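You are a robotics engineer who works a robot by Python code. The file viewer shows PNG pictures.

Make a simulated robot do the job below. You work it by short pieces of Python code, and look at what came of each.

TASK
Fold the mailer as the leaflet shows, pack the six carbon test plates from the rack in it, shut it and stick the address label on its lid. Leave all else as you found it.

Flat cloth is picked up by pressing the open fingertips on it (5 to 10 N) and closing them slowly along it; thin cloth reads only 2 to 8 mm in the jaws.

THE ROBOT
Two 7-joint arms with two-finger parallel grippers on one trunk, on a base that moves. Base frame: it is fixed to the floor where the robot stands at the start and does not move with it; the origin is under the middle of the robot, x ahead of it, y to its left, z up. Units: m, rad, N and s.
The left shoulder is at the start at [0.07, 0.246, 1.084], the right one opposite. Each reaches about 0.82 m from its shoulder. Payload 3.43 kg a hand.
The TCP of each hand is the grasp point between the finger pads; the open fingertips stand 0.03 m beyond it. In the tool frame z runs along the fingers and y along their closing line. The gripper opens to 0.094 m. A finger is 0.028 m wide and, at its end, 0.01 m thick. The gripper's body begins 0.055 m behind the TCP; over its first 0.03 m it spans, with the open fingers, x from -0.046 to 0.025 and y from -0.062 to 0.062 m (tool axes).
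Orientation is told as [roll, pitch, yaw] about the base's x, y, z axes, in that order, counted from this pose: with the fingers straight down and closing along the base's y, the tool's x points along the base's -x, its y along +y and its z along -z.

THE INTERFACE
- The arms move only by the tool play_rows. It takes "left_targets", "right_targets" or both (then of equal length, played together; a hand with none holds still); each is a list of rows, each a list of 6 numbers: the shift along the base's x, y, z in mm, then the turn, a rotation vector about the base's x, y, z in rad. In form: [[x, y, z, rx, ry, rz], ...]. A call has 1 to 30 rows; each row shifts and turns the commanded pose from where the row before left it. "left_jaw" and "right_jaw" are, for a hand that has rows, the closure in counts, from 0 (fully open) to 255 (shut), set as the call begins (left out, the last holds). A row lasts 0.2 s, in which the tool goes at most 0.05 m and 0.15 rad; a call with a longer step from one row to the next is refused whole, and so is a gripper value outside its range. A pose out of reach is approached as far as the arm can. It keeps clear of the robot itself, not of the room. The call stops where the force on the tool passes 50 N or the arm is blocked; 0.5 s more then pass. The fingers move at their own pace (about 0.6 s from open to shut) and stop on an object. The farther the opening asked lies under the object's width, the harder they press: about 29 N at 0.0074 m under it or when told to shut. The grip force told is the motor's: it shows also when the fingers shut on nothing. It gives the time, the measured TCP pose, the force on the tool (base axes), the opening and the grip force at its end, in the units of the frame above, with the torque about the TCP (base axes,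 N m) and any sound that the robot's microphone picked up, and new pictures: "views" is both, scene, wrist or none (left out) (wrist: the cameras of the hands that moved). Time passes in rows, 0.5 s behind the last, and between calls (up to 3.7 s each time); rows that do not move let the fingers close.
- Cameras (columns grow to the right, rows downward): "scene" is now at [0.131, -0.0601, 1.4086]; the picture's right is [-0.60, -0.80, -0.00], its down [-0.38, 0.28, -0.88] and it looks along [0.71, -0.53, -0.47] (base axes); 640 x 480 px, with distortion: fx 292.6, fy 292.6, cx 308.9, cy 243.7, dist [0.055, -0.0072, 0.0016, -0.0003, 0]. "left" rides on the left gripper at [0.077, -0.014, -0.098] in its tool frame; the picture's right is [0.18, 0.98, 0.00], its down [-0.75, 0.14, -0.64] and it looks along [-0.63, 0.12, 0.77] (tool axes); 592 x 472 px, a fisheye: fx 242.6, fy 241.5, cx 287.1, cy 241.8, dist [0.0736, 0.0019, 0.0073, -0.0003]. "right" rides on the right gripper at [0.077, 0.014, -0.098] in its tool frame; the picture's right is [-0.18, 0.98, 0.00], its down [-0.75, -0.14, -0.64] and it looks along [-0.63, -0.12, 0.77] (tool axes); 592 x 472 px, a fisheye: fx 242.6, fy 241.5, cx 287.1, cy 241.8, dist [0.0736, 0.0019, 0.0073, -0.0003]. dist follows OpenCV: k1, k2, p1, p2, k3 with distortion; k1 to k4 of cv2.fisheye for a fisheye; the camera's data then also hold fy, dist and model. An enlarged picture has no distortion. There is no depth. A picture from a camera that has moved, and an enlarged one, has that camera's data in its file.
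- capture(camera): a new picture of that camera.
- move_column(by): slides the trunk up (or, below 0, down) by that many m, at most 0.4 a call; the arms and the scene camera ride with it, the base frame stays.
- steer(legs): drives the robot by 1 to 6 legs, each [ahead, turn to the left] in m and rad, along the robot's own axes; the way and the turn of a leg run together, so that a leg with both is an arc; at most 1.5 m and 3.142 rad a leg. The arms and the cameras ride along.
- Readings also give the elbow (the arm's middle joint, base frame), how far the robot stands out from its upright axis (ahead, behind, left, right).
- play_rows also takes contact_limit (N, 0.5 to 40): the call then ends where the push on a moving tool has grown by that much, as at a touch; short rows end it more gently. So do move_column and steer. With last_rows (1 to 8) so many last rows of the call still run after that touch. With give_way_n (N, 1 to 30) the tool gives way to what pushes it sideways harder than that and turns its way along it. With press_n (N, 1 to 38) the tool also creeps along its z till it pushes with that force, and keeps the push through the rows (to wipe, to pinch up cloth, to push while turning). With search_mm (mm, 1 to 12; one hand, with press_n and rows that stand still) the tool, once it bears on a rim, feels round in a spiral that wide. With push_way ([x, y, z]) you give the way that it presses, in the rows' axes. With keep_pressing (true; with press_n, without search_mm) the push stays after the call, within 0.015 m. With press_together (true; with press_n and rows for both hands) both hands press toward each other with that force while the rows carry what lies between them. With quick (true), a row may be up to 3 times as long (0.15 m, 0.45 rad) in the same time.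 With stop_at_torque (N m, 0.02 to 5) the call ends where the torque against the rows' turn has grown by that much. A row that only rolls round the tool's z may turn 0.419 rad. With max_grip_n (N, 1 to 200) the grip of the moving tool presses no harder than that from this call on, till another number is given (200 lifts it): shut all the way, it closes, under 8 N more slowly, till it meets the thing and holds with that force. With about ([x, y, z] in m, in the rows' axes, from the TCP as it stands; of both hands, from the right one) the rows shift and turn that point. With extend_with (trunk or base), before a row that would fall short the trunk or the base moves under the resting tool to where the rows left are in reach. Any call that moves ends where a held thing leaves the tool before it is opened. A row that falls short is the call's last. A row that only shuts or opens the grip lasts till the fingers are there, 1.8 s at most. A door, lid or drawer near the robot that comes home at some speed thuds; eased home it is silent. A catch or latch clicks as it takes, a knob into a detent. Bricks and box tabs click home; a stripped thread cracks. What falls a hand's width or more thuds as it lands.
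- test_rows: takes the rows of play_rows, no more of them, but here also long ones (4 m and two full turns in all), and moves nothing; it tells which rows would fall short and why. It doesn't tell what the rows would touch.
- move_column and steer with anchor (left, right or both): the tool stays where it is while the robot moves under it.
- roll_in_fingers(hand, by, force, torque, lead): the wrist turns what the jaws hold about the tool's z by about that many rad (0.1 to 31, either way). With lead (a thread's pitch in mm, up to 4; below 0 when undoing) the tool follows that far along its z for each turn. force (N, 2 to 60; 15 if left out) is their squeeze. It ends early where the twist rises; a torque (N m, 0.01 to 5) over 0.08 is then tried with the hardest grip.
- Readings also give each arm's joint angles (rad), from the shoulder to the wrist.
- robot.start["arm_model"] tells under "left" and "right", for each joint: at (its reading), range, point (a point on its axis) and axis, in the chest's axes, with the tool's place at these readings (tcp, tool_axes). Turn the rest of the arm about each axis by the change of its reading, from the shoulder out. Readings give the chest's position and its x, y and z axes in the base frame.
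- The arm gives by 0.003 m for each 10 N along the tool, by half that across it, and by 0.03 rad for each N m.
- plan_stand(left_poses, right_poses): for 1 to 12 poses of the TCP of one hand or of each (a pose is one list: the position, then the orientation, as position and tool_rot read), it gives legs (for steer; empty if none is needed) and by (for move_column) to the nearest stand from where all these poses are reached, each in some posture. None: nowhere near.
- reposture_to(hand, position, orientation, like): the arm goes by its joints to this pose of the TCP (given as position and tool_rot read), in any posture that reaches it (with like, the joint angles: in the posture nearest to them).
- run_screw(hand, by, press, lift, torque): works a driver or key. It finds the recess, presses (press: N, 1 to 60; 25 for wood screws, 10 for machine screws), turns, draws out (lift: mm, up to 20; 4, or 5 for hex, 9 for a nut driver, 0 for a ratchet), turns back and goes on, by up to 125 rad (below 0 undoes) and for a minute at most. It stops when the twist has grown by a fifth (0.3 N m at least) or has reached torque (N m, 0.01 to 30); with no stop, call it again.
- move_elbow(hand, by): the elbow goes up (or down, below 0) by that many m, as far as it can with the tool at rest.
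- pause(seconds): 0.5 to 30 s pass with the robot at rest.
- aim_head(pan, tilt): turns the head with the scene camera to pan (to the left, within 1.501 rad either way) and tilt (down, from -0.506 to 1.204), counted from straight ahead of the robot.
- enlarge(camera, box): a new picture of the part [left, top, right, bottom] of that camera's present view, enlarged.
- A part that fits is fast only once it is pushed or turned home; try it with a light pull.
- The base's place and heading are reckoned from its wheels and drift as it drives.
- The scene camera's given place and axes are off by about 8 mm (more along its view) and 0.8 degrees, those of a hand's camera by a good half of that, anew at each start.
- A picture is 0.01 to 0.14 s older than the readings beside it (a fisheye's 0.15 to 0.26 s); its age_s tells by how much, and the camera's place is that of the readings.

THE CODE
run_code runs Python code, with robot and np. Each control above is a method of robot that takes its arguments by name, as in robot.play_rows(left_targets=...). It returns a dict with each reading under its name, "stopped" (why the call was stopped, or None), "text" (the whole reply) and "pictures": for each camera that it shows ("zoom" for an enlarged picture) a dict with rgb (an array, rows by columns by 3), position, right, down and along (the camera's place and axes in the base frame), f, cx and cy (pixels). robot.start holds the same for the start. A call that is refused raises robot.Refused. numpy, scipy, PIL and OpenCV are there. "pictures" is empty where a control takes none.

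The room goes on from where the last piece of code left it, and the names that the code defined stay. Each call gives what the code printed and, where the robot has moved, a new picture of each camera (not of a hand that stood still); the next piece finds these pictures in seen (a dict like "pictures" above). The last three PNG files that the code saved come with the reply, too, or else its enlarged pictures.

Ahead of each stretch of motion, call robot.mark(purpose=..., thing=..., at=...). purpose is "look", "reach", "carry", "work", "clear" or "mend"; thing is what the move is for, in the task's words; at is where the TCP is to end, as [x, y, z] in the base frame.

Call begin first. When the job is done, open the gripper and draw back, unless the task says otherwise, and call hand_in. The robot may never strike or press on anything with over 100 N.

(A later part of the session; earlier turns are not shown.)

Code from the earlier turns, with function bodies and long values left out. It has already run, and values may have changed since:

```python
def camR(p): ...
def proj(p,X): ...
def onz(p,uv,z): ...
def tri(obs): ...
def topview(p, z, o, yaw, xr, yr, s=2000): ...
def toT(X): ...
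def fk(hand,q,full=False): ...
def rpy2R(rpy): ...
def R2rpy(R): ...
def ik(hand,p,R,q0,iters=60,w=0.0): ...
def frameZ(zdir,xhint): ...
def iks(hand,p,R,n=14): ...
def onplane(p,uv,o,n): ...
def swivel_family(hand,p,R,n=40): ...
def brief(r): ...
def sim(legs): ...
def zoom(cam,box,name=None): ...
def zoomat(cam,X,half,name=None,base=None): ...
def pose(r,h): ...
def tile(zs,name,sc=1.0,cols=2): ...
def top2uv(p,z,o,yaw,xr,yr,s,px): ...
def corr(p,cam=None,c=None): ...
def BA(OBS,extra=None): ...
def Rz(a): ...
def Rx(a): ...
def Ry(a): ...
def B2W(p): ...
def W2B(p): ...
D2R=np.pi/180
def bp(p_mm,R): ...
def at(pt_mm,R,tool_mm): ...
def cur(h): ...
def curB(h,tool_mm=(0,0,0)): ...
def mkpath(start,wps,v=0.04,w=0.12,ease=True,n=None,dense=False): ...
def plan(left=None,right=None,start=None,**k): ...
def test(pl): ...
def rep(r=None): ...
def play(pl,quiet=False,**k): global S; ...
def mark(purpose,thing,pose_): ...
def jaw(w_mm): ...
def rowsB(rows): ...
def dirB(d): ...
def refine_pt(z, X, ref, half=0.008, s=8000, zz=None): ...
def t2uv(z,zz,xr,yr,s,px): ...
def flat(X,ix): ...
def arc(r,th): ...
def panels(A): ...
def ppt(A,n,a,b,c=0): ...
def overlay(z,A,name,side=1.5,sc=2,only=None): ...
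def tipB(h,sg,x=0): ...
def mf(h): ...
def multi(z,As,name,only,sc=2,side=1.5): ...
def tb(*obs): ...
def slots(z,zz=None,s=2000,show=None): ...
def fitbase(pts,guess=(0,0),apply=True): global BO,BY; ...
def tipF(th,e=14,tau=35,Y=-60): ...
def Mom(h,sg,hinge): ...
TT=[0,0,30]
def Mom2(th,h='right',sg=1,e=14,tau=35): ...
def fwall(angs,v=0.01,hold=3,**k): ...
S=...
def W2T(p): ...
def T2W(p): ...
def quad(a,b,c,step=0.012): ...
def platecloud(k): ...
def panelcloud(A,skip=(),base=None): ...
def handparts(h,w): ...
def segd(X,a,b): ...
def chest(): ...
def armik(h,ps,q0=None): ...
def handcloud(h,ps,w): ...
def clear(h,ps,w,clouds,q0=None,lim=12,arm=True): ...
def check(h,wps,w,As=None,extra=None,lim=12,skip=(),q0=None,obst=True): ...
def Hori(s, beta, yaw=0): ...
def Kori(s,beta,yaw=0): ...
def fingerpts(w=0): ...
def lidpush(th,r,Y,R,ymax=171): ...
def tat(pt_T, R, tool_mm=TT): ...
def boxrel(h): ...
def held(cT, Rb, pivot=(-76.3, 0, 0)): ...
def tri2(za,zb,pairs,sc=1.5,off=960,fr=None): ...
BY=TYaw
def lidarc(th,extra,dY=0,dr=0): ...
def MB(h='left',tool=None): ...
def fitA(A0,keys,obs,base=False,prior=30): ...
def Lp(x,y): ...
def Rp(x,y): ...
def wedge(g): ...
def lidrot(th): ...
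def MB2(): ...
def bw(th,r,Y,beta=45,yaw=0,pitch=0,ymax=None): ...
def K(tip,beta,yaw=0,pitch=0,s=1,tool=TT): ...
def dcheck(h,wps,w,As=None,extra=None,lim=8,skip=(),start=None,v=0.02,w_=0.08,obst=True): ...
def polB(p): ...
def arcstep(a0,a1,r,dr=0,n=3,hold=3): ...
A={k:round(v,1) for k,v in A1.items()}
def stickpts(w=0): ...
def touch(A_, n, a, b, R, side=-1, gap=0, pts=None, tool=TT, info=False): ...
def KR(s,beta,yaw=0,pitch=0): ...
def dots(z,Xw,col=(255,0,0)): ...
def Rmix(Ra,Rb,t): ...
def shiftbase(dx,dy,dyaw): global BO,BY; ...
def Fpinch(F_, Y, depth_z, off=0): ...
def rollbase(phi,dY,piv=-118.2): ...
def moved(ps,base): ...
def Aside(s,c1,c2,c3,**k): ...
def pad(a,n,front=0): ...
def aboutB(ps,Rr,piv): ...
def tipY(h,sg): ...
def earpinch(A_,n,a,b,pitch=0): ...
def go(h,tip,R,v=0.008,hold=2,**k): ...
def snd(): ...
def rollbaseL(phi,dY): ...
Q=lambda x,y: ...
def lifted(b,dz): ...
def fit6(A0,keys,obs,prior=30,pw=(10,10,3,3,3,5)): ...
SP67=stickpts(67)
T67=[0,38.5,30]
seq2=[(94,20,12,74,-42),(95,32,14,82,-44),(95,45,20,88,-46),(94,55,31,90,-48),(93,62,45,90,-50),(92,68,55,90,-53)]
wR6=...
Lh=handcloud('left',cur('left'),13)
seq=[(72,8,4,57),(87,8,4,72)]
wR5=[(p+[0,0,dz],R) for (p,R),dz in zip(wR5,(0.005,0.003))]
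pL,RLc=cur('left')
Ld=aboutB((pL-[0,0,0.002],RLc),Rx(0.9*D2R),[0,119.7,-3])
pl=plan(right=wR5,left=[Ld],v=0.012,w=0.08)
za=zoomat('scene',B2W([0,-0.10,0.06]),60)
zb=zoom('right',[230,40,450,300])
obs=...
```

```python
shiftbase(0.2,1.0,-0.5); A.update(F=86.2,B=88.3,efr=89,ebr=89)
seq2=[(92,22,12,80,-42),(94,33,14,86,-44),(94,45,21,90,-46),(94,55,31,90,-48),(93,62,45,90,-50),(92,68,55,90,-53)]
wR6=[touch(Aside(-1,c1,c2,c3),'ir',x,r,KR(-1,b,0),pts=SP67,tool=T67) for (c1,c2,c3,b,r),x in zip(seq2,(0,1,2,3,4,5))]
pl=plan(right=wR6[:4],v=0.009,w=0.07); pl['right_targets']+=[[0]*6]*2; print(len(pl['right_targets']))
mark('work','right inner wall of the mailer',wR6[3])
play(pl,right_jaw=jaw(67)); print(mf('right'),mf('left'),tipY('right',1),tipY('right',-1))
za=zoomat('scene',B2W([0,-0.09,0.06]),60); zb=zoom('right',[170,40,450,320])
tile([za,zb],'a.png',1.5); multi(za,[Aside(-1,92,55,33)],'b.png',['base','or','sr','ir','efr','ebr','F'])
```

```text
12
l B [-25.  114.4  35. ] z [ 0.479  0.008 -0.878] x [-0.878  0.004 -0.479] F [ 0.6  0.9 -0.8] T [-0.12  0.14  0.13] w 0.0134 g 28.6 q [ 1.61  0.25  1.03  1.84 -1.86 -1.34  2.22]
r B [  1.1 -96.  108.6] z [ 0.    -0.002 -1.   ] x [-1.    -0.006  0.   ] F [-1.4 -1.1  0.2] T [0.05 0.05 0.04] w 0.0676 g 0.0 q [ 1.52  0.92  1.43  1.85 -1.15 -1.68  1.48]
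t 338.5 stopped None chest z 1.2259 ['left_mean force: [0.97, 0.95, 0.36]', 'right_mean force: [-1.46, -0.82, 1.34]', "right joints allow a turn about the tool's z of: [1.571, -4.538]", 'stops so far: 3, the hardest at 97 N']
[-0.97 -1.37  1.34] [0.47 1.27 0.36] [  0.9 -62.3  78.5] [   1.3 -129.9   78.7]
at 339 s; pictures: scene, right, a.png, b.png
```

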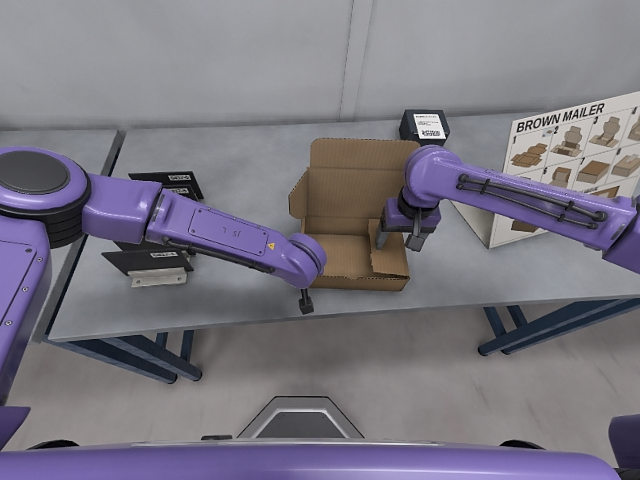

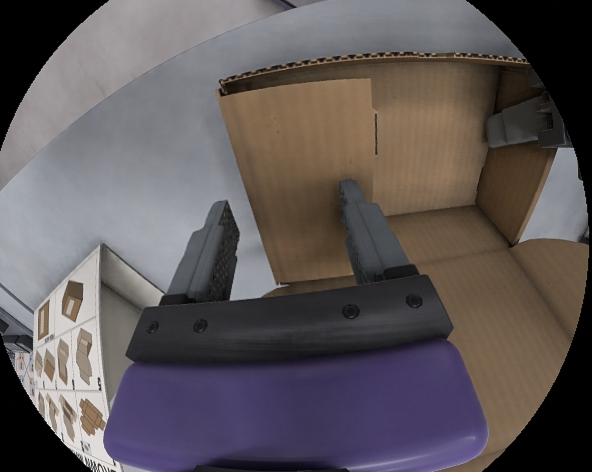

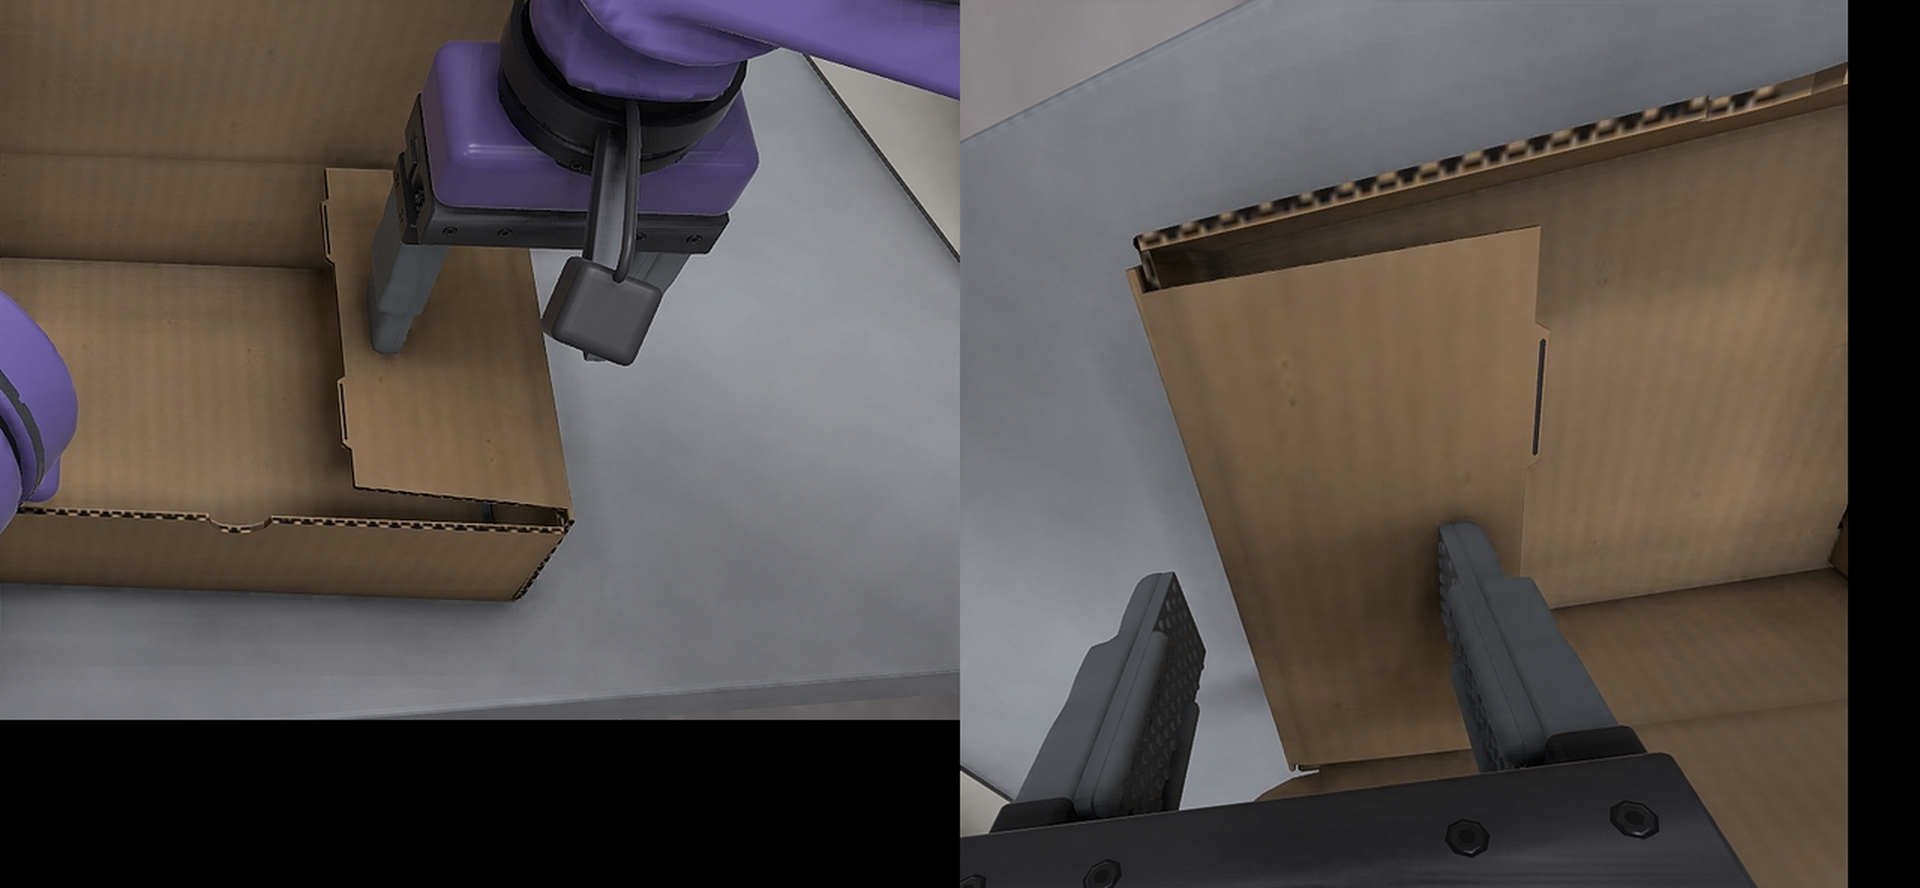

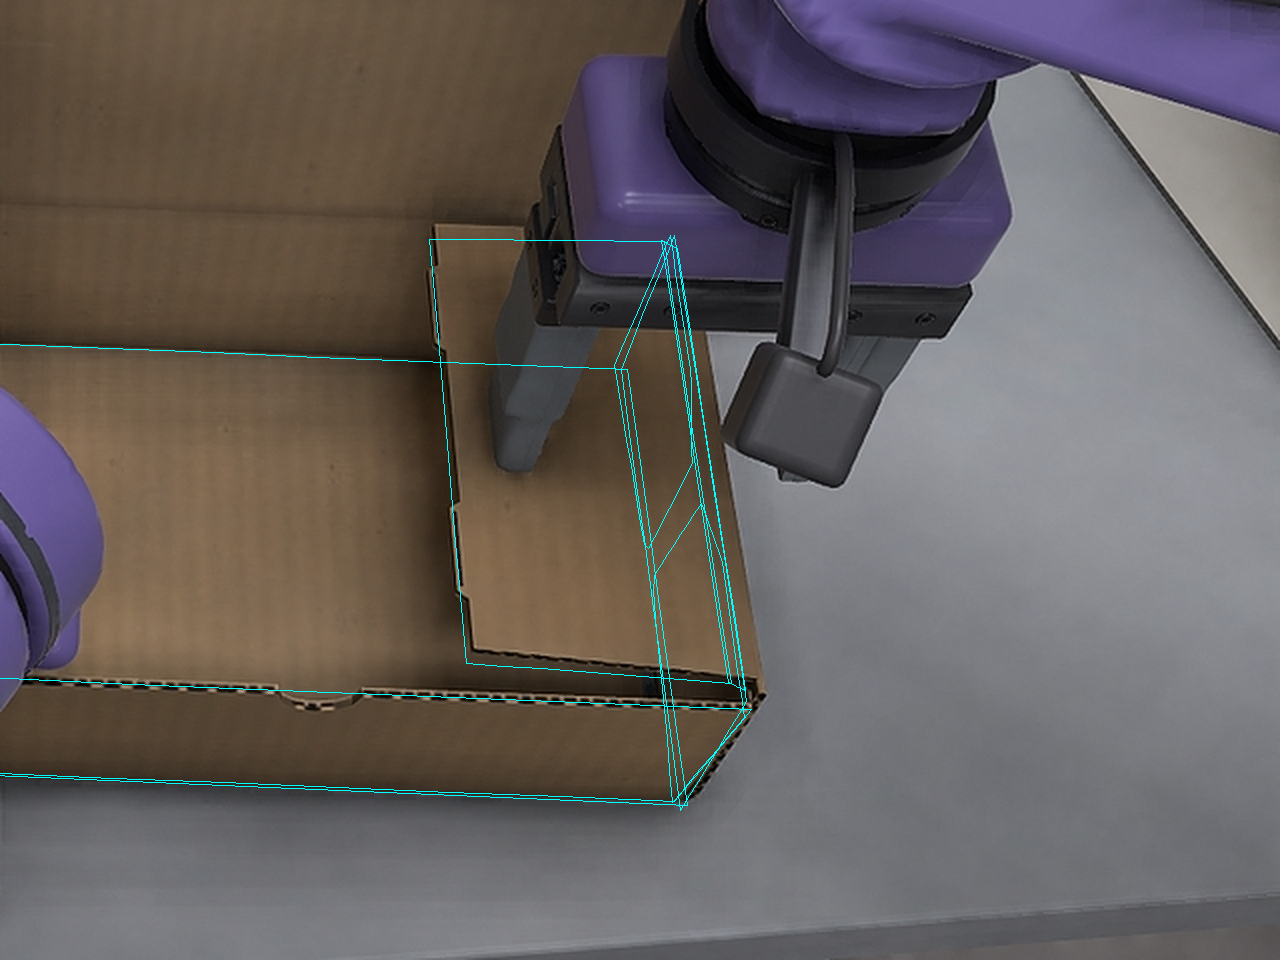

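```python
RV=KR(-1,90,0)
mark('work','right inner wall of the mailer',at([5,-98.5,44],RV,TT))
go('right',[[3,-96.5,60],[5,-98.5,44]],RV,v=0.006,contact_limit=16)
za=zoomat('scene',B2W([0,-0.09,0.06]),60); zb=zoom('right',[170,20,450,300])
tile([za,zb],'a.png',1.5)
```

```text
tips [   6.3 -133.8   42.7] [  6.3 -66.2  42.7] w 0.0676 g 0.3 F [-0.81  0.07  2.81] other [ 0.28  0.12 -0.13] None []
at 341 s; pictures: scene, right, a.png
```

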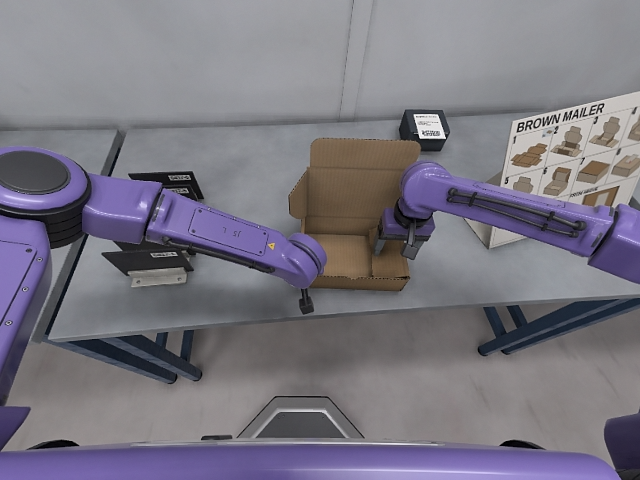

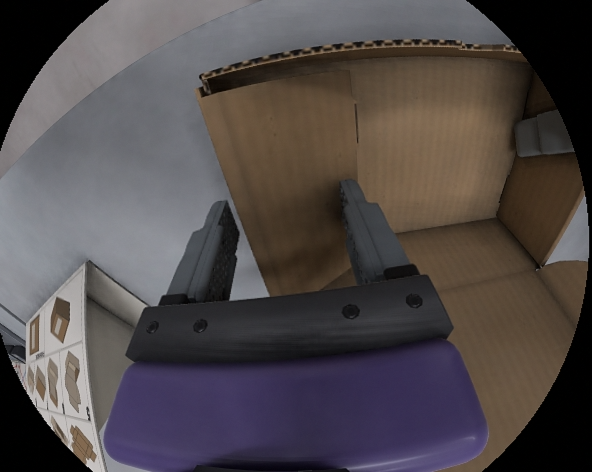

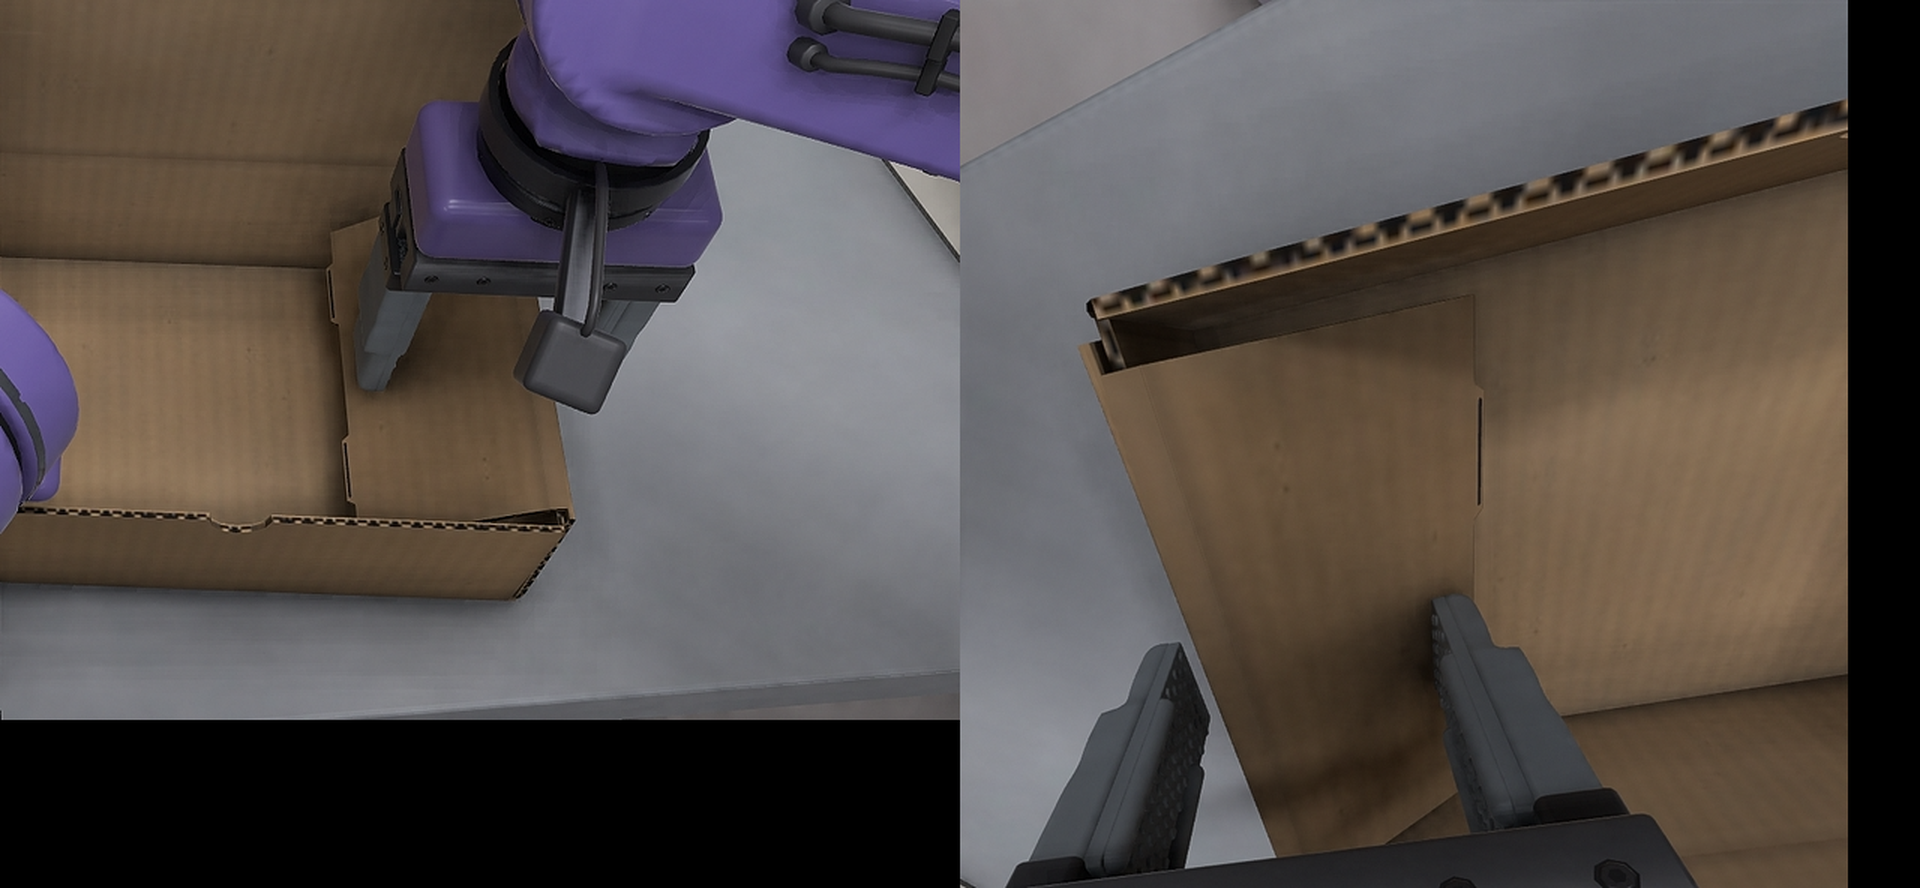

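```python
st=[(58,[7,-102,38],-8),(46,[10,-106.5,32],-16),(33,[13,-111,26],-24),(22,[15,-115,20],-30)]
W=[at(t,KR(-1,90,0,p),TT) for w,t,p in st]
check('right',W,[s_[0] for s_ in st],Aside(-1,90,70,90),extra={'L':handcloud('left',cur('left'),13)},skip=('ir',),lim=12)
mark('work','right inner wall of the mailer',W[-1])
for (w,t,p) in st[:2]:
    go('right',t,KR(-1,90,0,p),v=0.006,hold=0,right_jaw=jaw(w),contact_limit=16)
    if S['stopped']: break
za=zoomat('scene',B2W([0,-0.09,0.06]),60); zb=zoom('right',[170,0,450,280])
tile([za,zb],'a.png',1.5)
```

```text
0 ok [ 1.44  0.97  1.39  1.92 -1.44 -1.48  1.48] 
1 ok [ 1.4   1.03  1.37  2.01 -1.67 -1.39  1.54] fing-/or:11 fing-/sr:11 tip-/or:11
2 ok [ 1.36  1.08  1.35  2.08 -1.92 -1.31  1.62] fing-/or:9 fing-/sr:9 tip-/or:9 fing-/ebr:11 fing-/efr:11 tip-/ebr:11 tip-/efr:11
3 ok [ 1.31  1.11  1.33  2.12 -2.12 -1.26  1.7 ] body/sr:7 fing+/sr:8 fing-/or:8 fing-/sr:8 tip-/or:8 body/or:9 fing-/ebr:10 fing-/efr:10 tip-/ebr:10
tips [   7.2 -129.    39. ] [  7.4 -71.4  39.4] w 0.0576 g 0.1 F [-0.49 -0.12  3.1 ] other [ 0.34 -0.95  0.  ] None []
tips [   8.1 -129.9   30. ] [  8.  -84.1  30. ] w 0.0458 g 0.8 F [-0.84  2.48  0.7 ] other [ 0.37 -1.48  0.5 ] None []
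at 344 s; pictures: scene, right, a.png
```

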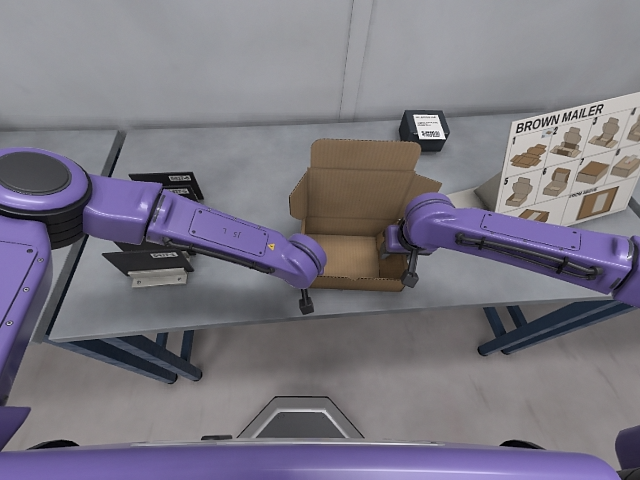

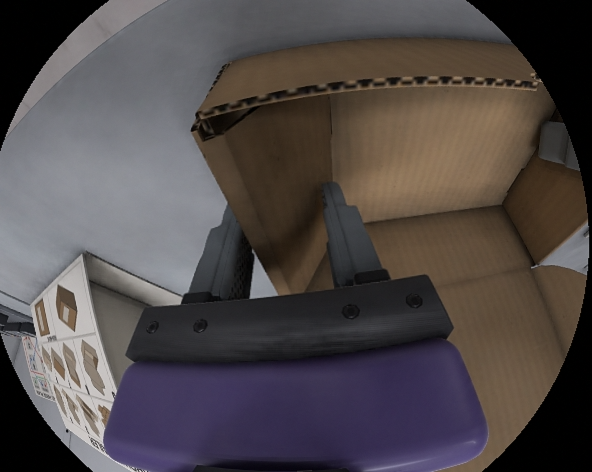

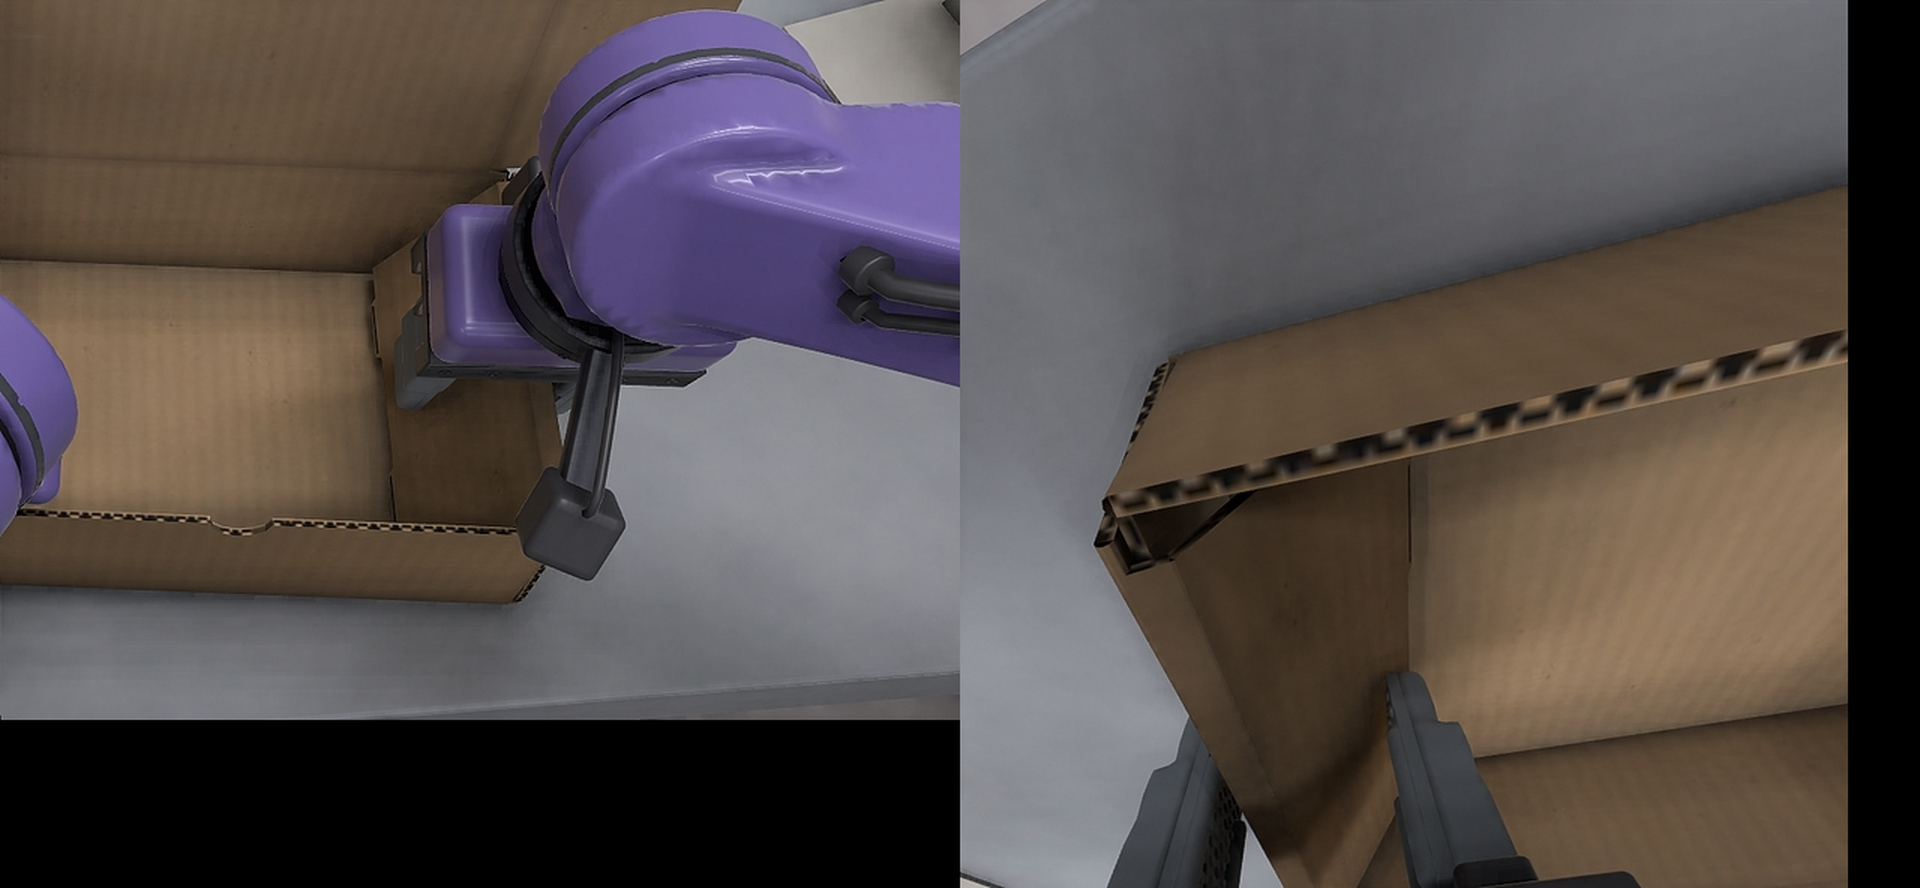

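```python
for (w,t,p) in st[2:]:
    go('right',t,KR(-1,90,0,p),v=0.006,hold=0,right_jaw=jaw(w),contact_limit=16)
    if S['stopped']: break
print(snd()); PALM=[22.7,0,-55.3]; print('palm',curB('right',PALM)[0]); rep()
za=zoomat('scene',B2W([0,-0.09,0.04]),55); zb=zoom('right',[170,60,420,310])
tile([za,zb],'a.png',1.5)
```

```text
tips [  13.9 -128.2   27.8] [ 13.8 -94.9  27.7] w 0.0333 g 1.1 F [-1.65  2.54  1.9 ] other [ 1.34 -2.35  0.3 ] None []
tips [  15.1 -123.7   27.9] [ 15.  -98.6  28.5] w 0.0251 g 11.8 F [-1.28  0.61  1.8 ] other [0.   0.22 2.3 ] stopped in row 4 (right hand): the force on the tool changed by as much as was asked; the commanded pose now lies on the row's line, as far along as the tool got []
["stopped in row 4 (right hand): the force on the tool changed by as much as was asked; the commanded pose now lies on the row's line, as far along as the tool got"]
palm [ -46.345  -112.9032   91.609 ]
l B [-25.9 112.2  33.7] z [ 0.478  0.008 -0.879] x [-0.879 -0.005 -0.478] F [0.  0.2 2.3] T [-0.04 -0.14  0.24] w 0.0134 g 29.0 q [ 1.6   0.24  1.03  1.83 -1.87 -1.33  2.22]
r B [   0.4 -111.8   54.4] z [ 0.487  0.023 -0.873] x [-0.873  0.009 -0.487] F [-1.3  0.6  1.8] T [ 0.54 -0.14  0.08] w 0.0251 g 11.8 q [ 1.29  1.11  1.38  2.12 -2.08 -1.26  1.67]
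t 346.8 stopped stopped in row 4 (right hand): the force on the tool changed by as much as was asked; the commanded pose now lies on the row's line, as far along as the tool got chest z 1.2295 ["right joints allow a turn about the tool's z of: [1.396, -6.109]", 'stops so far: 3, the hardest at 97 N', "stopped in row 4 (right hand): the force on the tool changed by as much as was asked; the commanded pose now lies on the row's line, as far along as the tool got"]
at 347 s; pictures: scene, right, a.png
```

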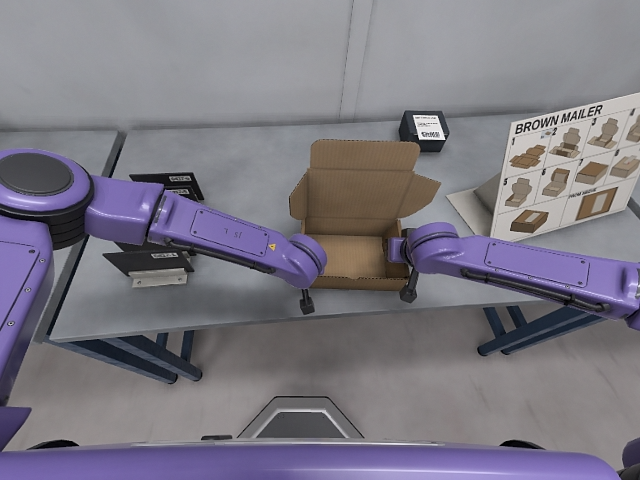

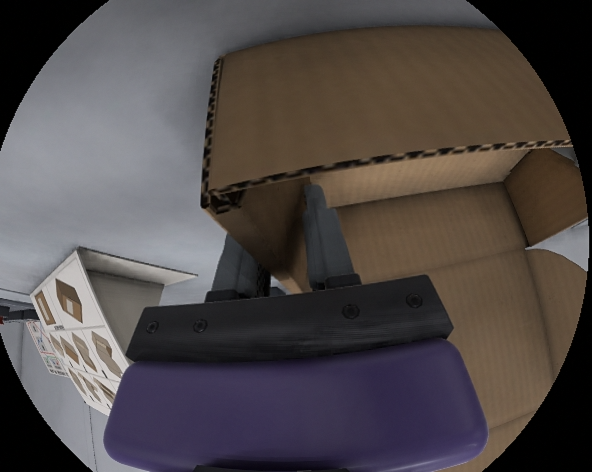

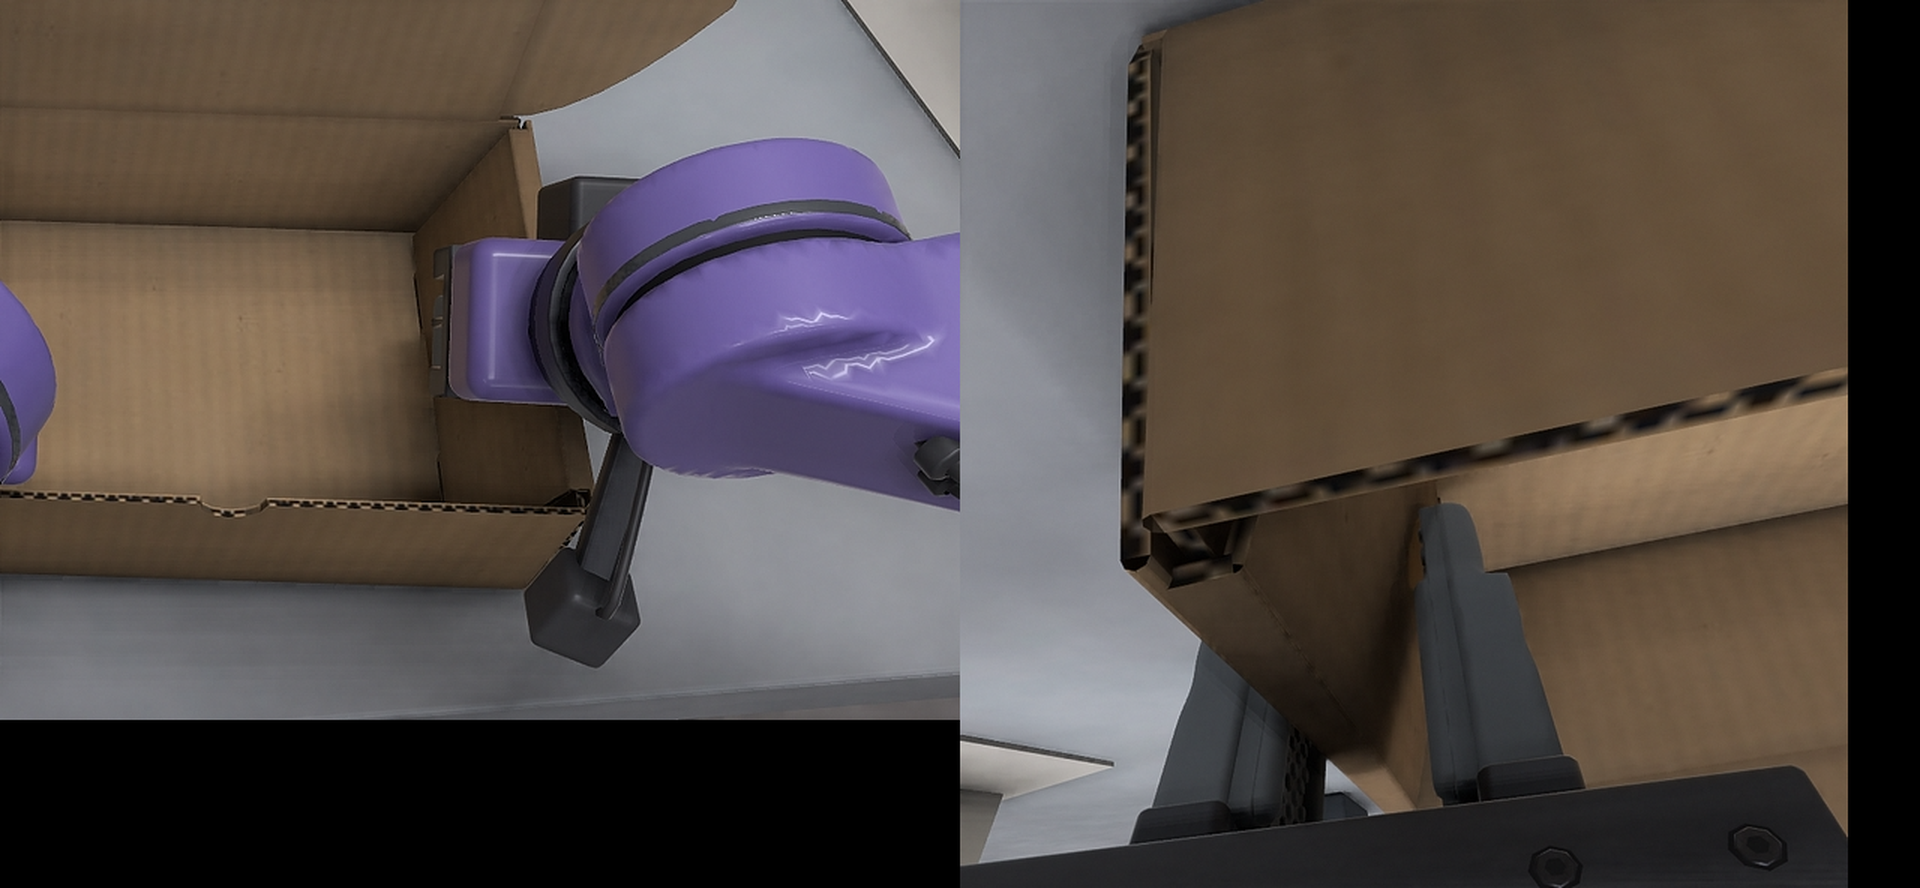

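```python
mark('work','right inner wall of the mailer',at([15,-116,29.5],KR(-1,90,0,-30),TT))
go('right',[15,-116,29.5],KR(-1,90,0,-30),v=0.004,hold=4,right_jaw=255,max_grip_n=22)
print(snd()); print('palm',curB('right',PALM)[0]); rep()
za=zoomat('scene',B2W([0,-0.09,0.04]),55); zb=zoom('right',[170,60,420,310])
tile([za,zb],'a.png',1.5)
```

```text
tips [  14.3 -123.6   29. ] [ 14.2 -99.5  29.1] w 0.0241 g 19.9 F [-2.04  5.19  1.93] other [ 1.62 -3.34  2.5 ] None []
[]
palm [ -47.6179 -111.8914   91.9522]
l B [-24.6 111.6  34.5] z [ 0.477 -0.002 -0.879] x [-0.879 -0.002 -0.477] F [ 2.  -2.5  2.4] T [-0.14  0.11  0.02] w 0.0134 g 29.4 q [ 1.6   0.24  1.03  1.83 -1.87 -1.32  2.21]
r B [  -0.6 -111.6   55.1] z [ 0.494  0.004 -0.869] x [-0.869 -0.001 -0.494] F [-2.1  5.3  2.5] T [0.98 0.13 0.22] w 0.0241 g 19.9 q [ 1.3   1.11  1.38  2.13 -2.09 -1.28  1.68]
t 348.2 stopped None chest z 1.2297 ['left_mean force: [0.03, -3.71, 2.5]', 'right_mean force: [0.38, 5.56, 1.93]', "right joints allow a turn about the tool's z of: [1.396, -6.109]", 'stops so far: 3, the hardest at 97 N']
at 348 s; pictures: scene, a.png
```

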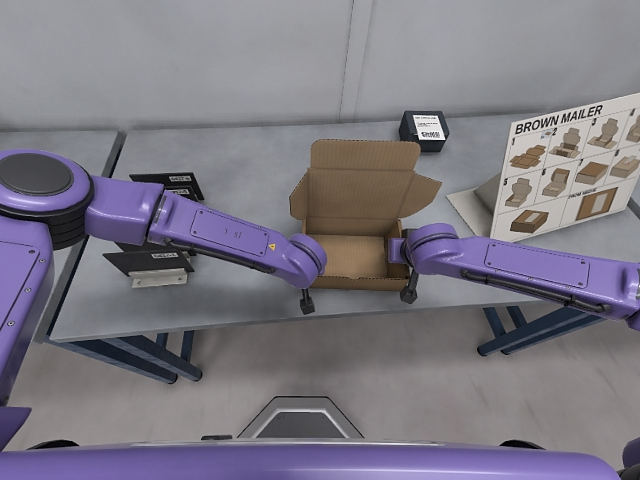

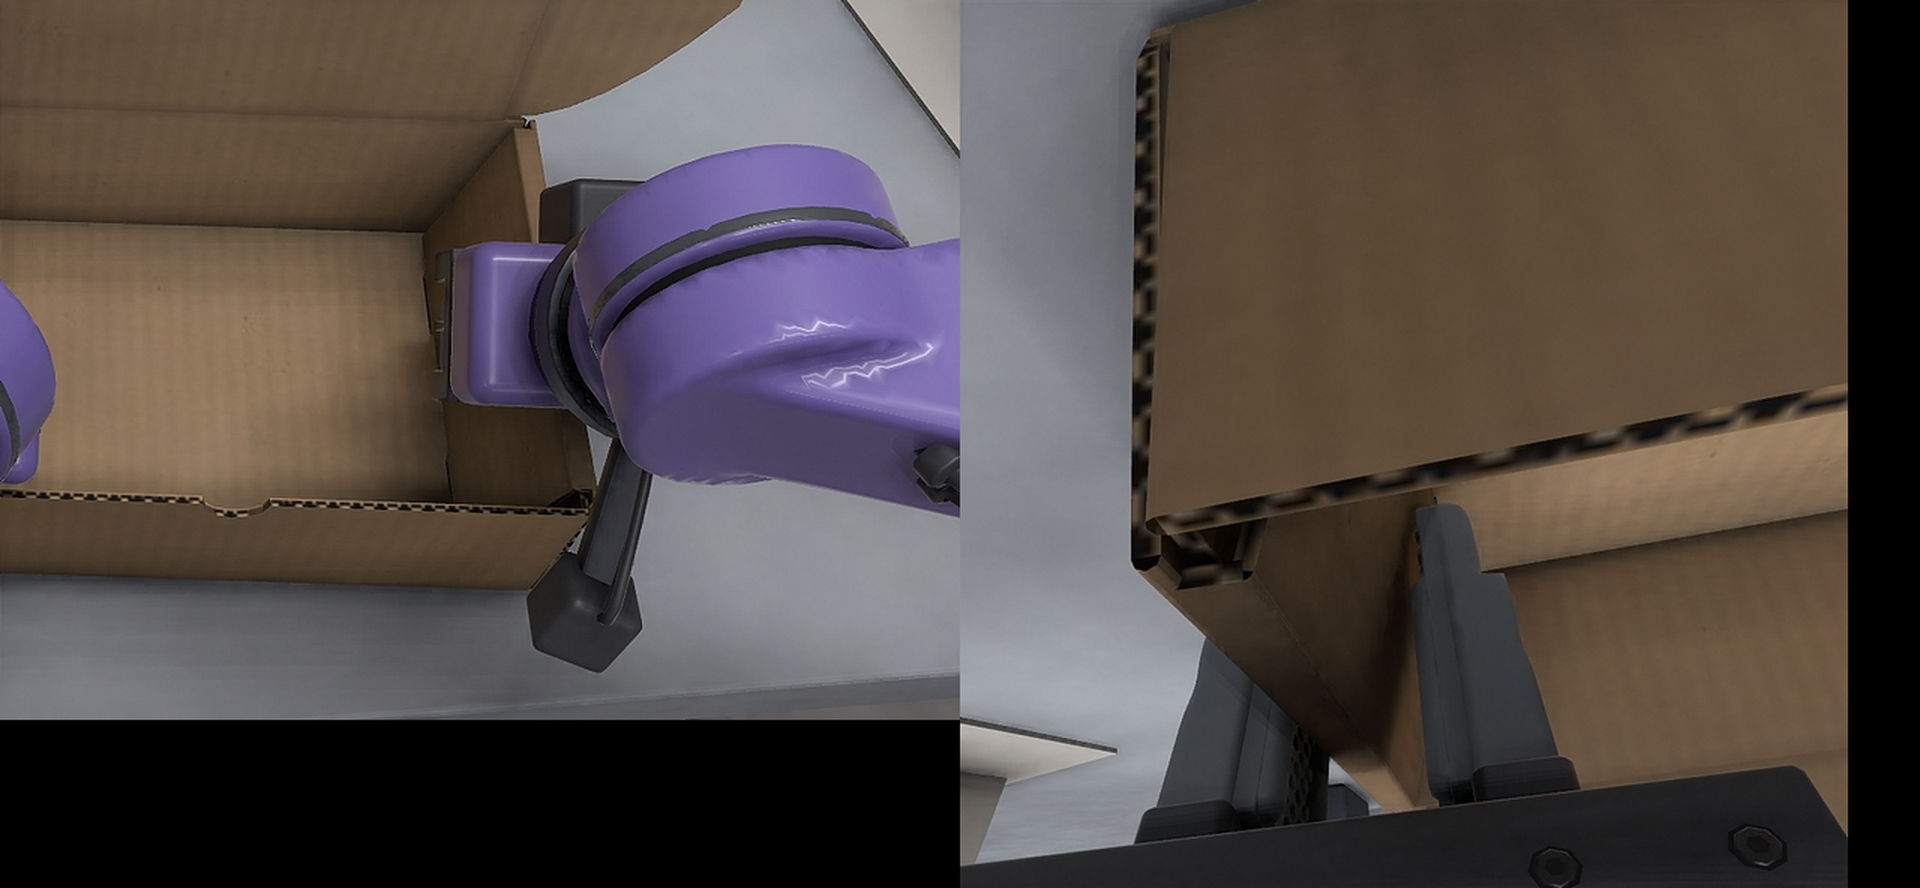

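```python
d=Rz(BY)@np.array([0,-6,3.5]); r=[list(d/4)+[0,0,0]]*4+[[0]*6]*3
mark('work','right inner wall of the mailer',(cur('right')[0]+d/1000,None))
S=robot.play_rows(right_targets=r,right_jaw=255,max_grip_n=200)
print(snd()); print('palm',curB('right',PALM)[0],'tip',curB('right',TT)[0]); rep()
za=zoomat('scene',B2W([0,-0.09,0.04]),55); zb=zoom('right',[170,60,420,310])
tile([za,zb],'a.png',1.5)
```

```text
[]
palm [ -47.4227 -119.6608   94.5555] tip [  14.5977 -120.4323   31.7521]
l B [-24.9 109.8  34.5] z [ 0.475 -0.003 -0.88 ] x [-0.88  -0.004 -0.475] F [ 1.9 -6.7  2.6] T [-0.24  0.12  0.07] w 0.0134 g 29.1 q [ 1.6   0.24  1.03  1.83 -1.87 -1.32  2.22]
r B [  -0.3 -120.1   57.8] z [ 0.496 -0.01  -0.868] x [-0.868 -0.002 -0.496] F [-1.8  7.5  1. ] T [ 0.63 -0.02  0.16] w 0.0138 g 26.8 q [ 1.3   1.12  1.37  2.13 -2.08 -1.29  1.68]
t 349.7 stopped None chest z 1.2297 ['left_mean force: [-1.26, -6.26, 2.18]', 'right_mean force: [1.46, 6.88, 0.5]', "right joints allow a turn about the tool's z of: [1.396, -6.109]", 'stops so far: 3, the hardest at 97 N']
at 350 s; pictures: scene, right, a.png
```

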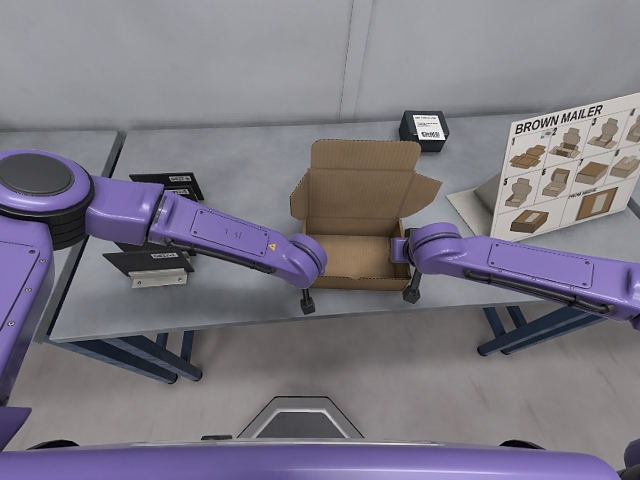

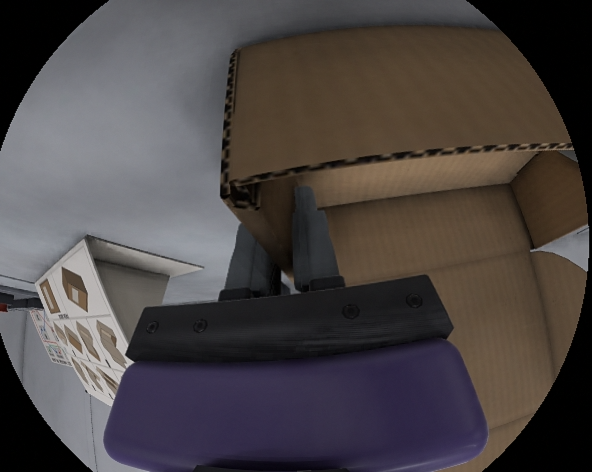

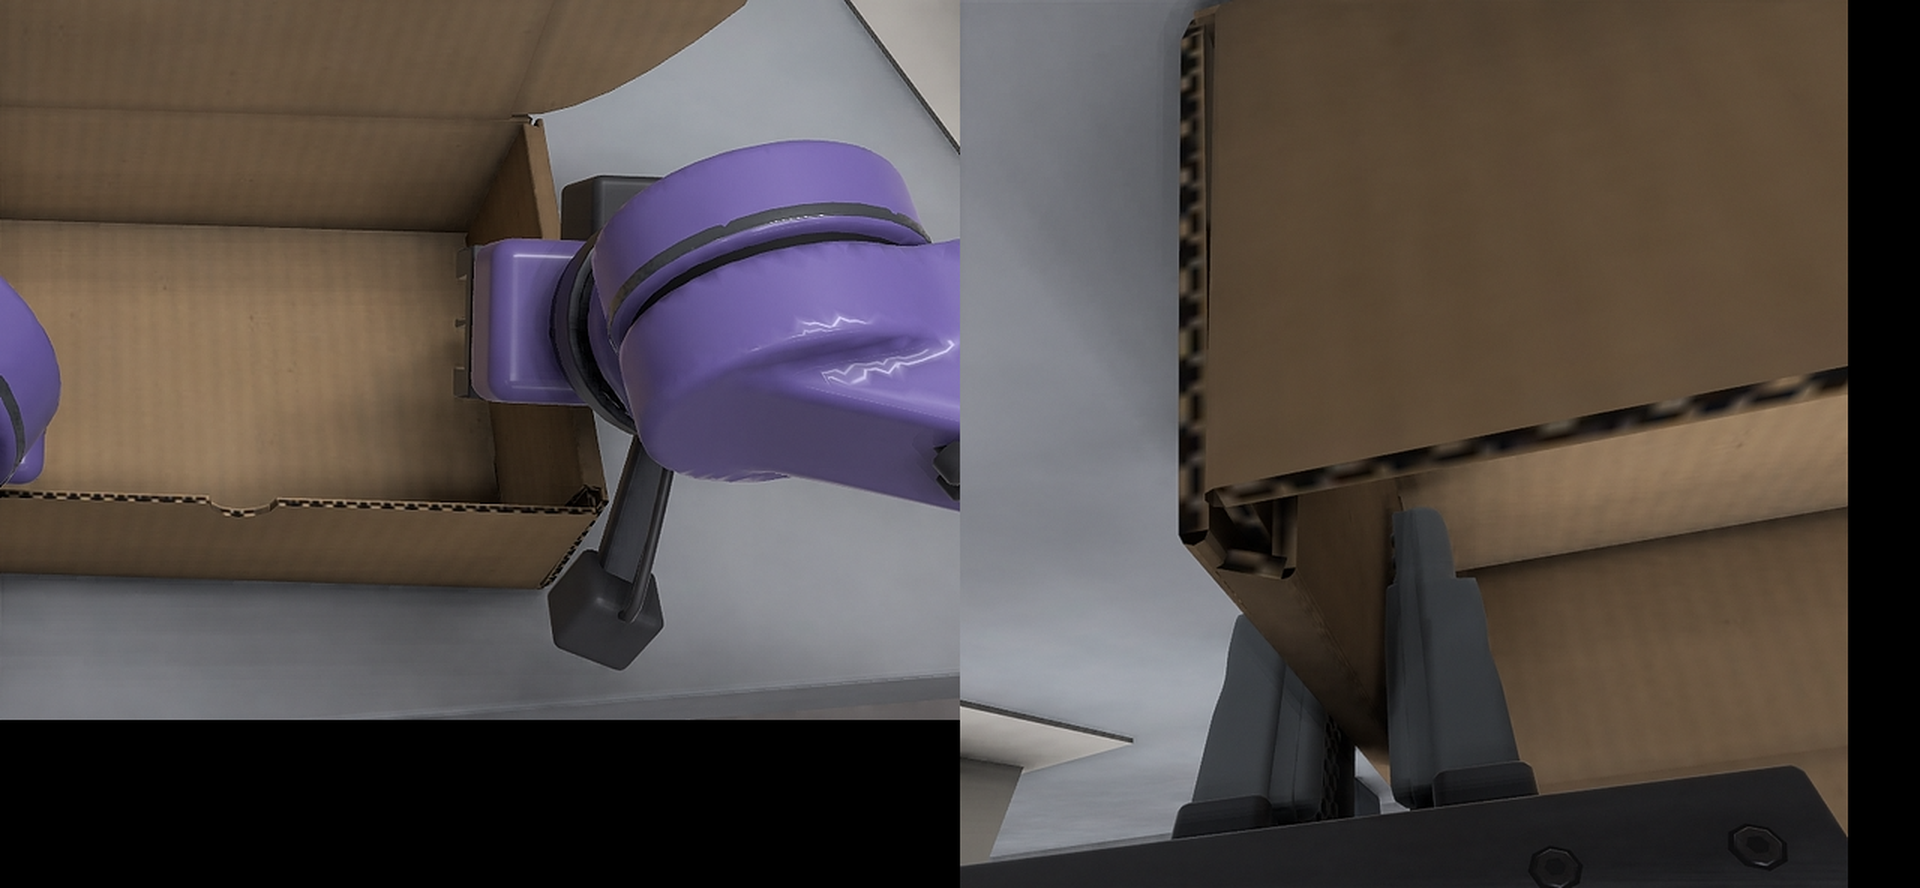

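```python
r=rowsB([[0]*6]*2+[[0,0.4,-4,0,0,0]]*4+[[0,0.2,-2.5,0,0,0]]*6+[[0]*6]*2)
mark('work','right inner wall of the mailer',(cur('right')[0]+[0,0,-0.022],None))
S=robot.play_rows(right_targets=r,right_jaw=255,max_grip_n=8,contact_limit=27)
print(snd()); print('palm',curB('right',PALM)[0],'tip',curB('right',TT)[0]); rep()
za=zoomat('scene',B2W([0,-0.09,0.04]),55); zb=zoom('right',[170,60,420,310])
tile([za,zb],'a.png',1.5)
```

```text
['heard: click, click']
palm [ -44.9501 -117.2391   74.0648] tip [  16.5104 -118.7383   10.7265]
l B [-25.5 112.5  36.1] z [ 0.472  0.004 -0.881] x [-0.881 -0.004 -0.472] F [ 3.1 -2.5  1.7] T [-0.12  0.34  0.09] w 0.0134 g 28.9 q [ 1.6   0.24  1.03  1.82 -1.86 -1.32  2.21]
r B [   1.9 -118.1   36.9] z [ 0.488 -0.02  -0.872] x [-0.873 -0.01  -0.488] F [-1.2  0.1 20.2] T [0.24 0.56 0.16] w 0.0144 g 6.7 q [ 1.28  1.08  1.34  2.08 -2.13 -1.26  1.69]
t 352.7 stopped None chest z 1.2307 ['left_mean force: [1.02, -3.84, 1.52]', 'right_mean force: [-1.87, 0.71, 20.11]', "right joints allow a turn about the tool's z of: [1.396, -6.109]", 'heard: click, click', 'stops so far: 3, the hardest at 97 N']
at 353 s; pictures: scene, right, a.png
```

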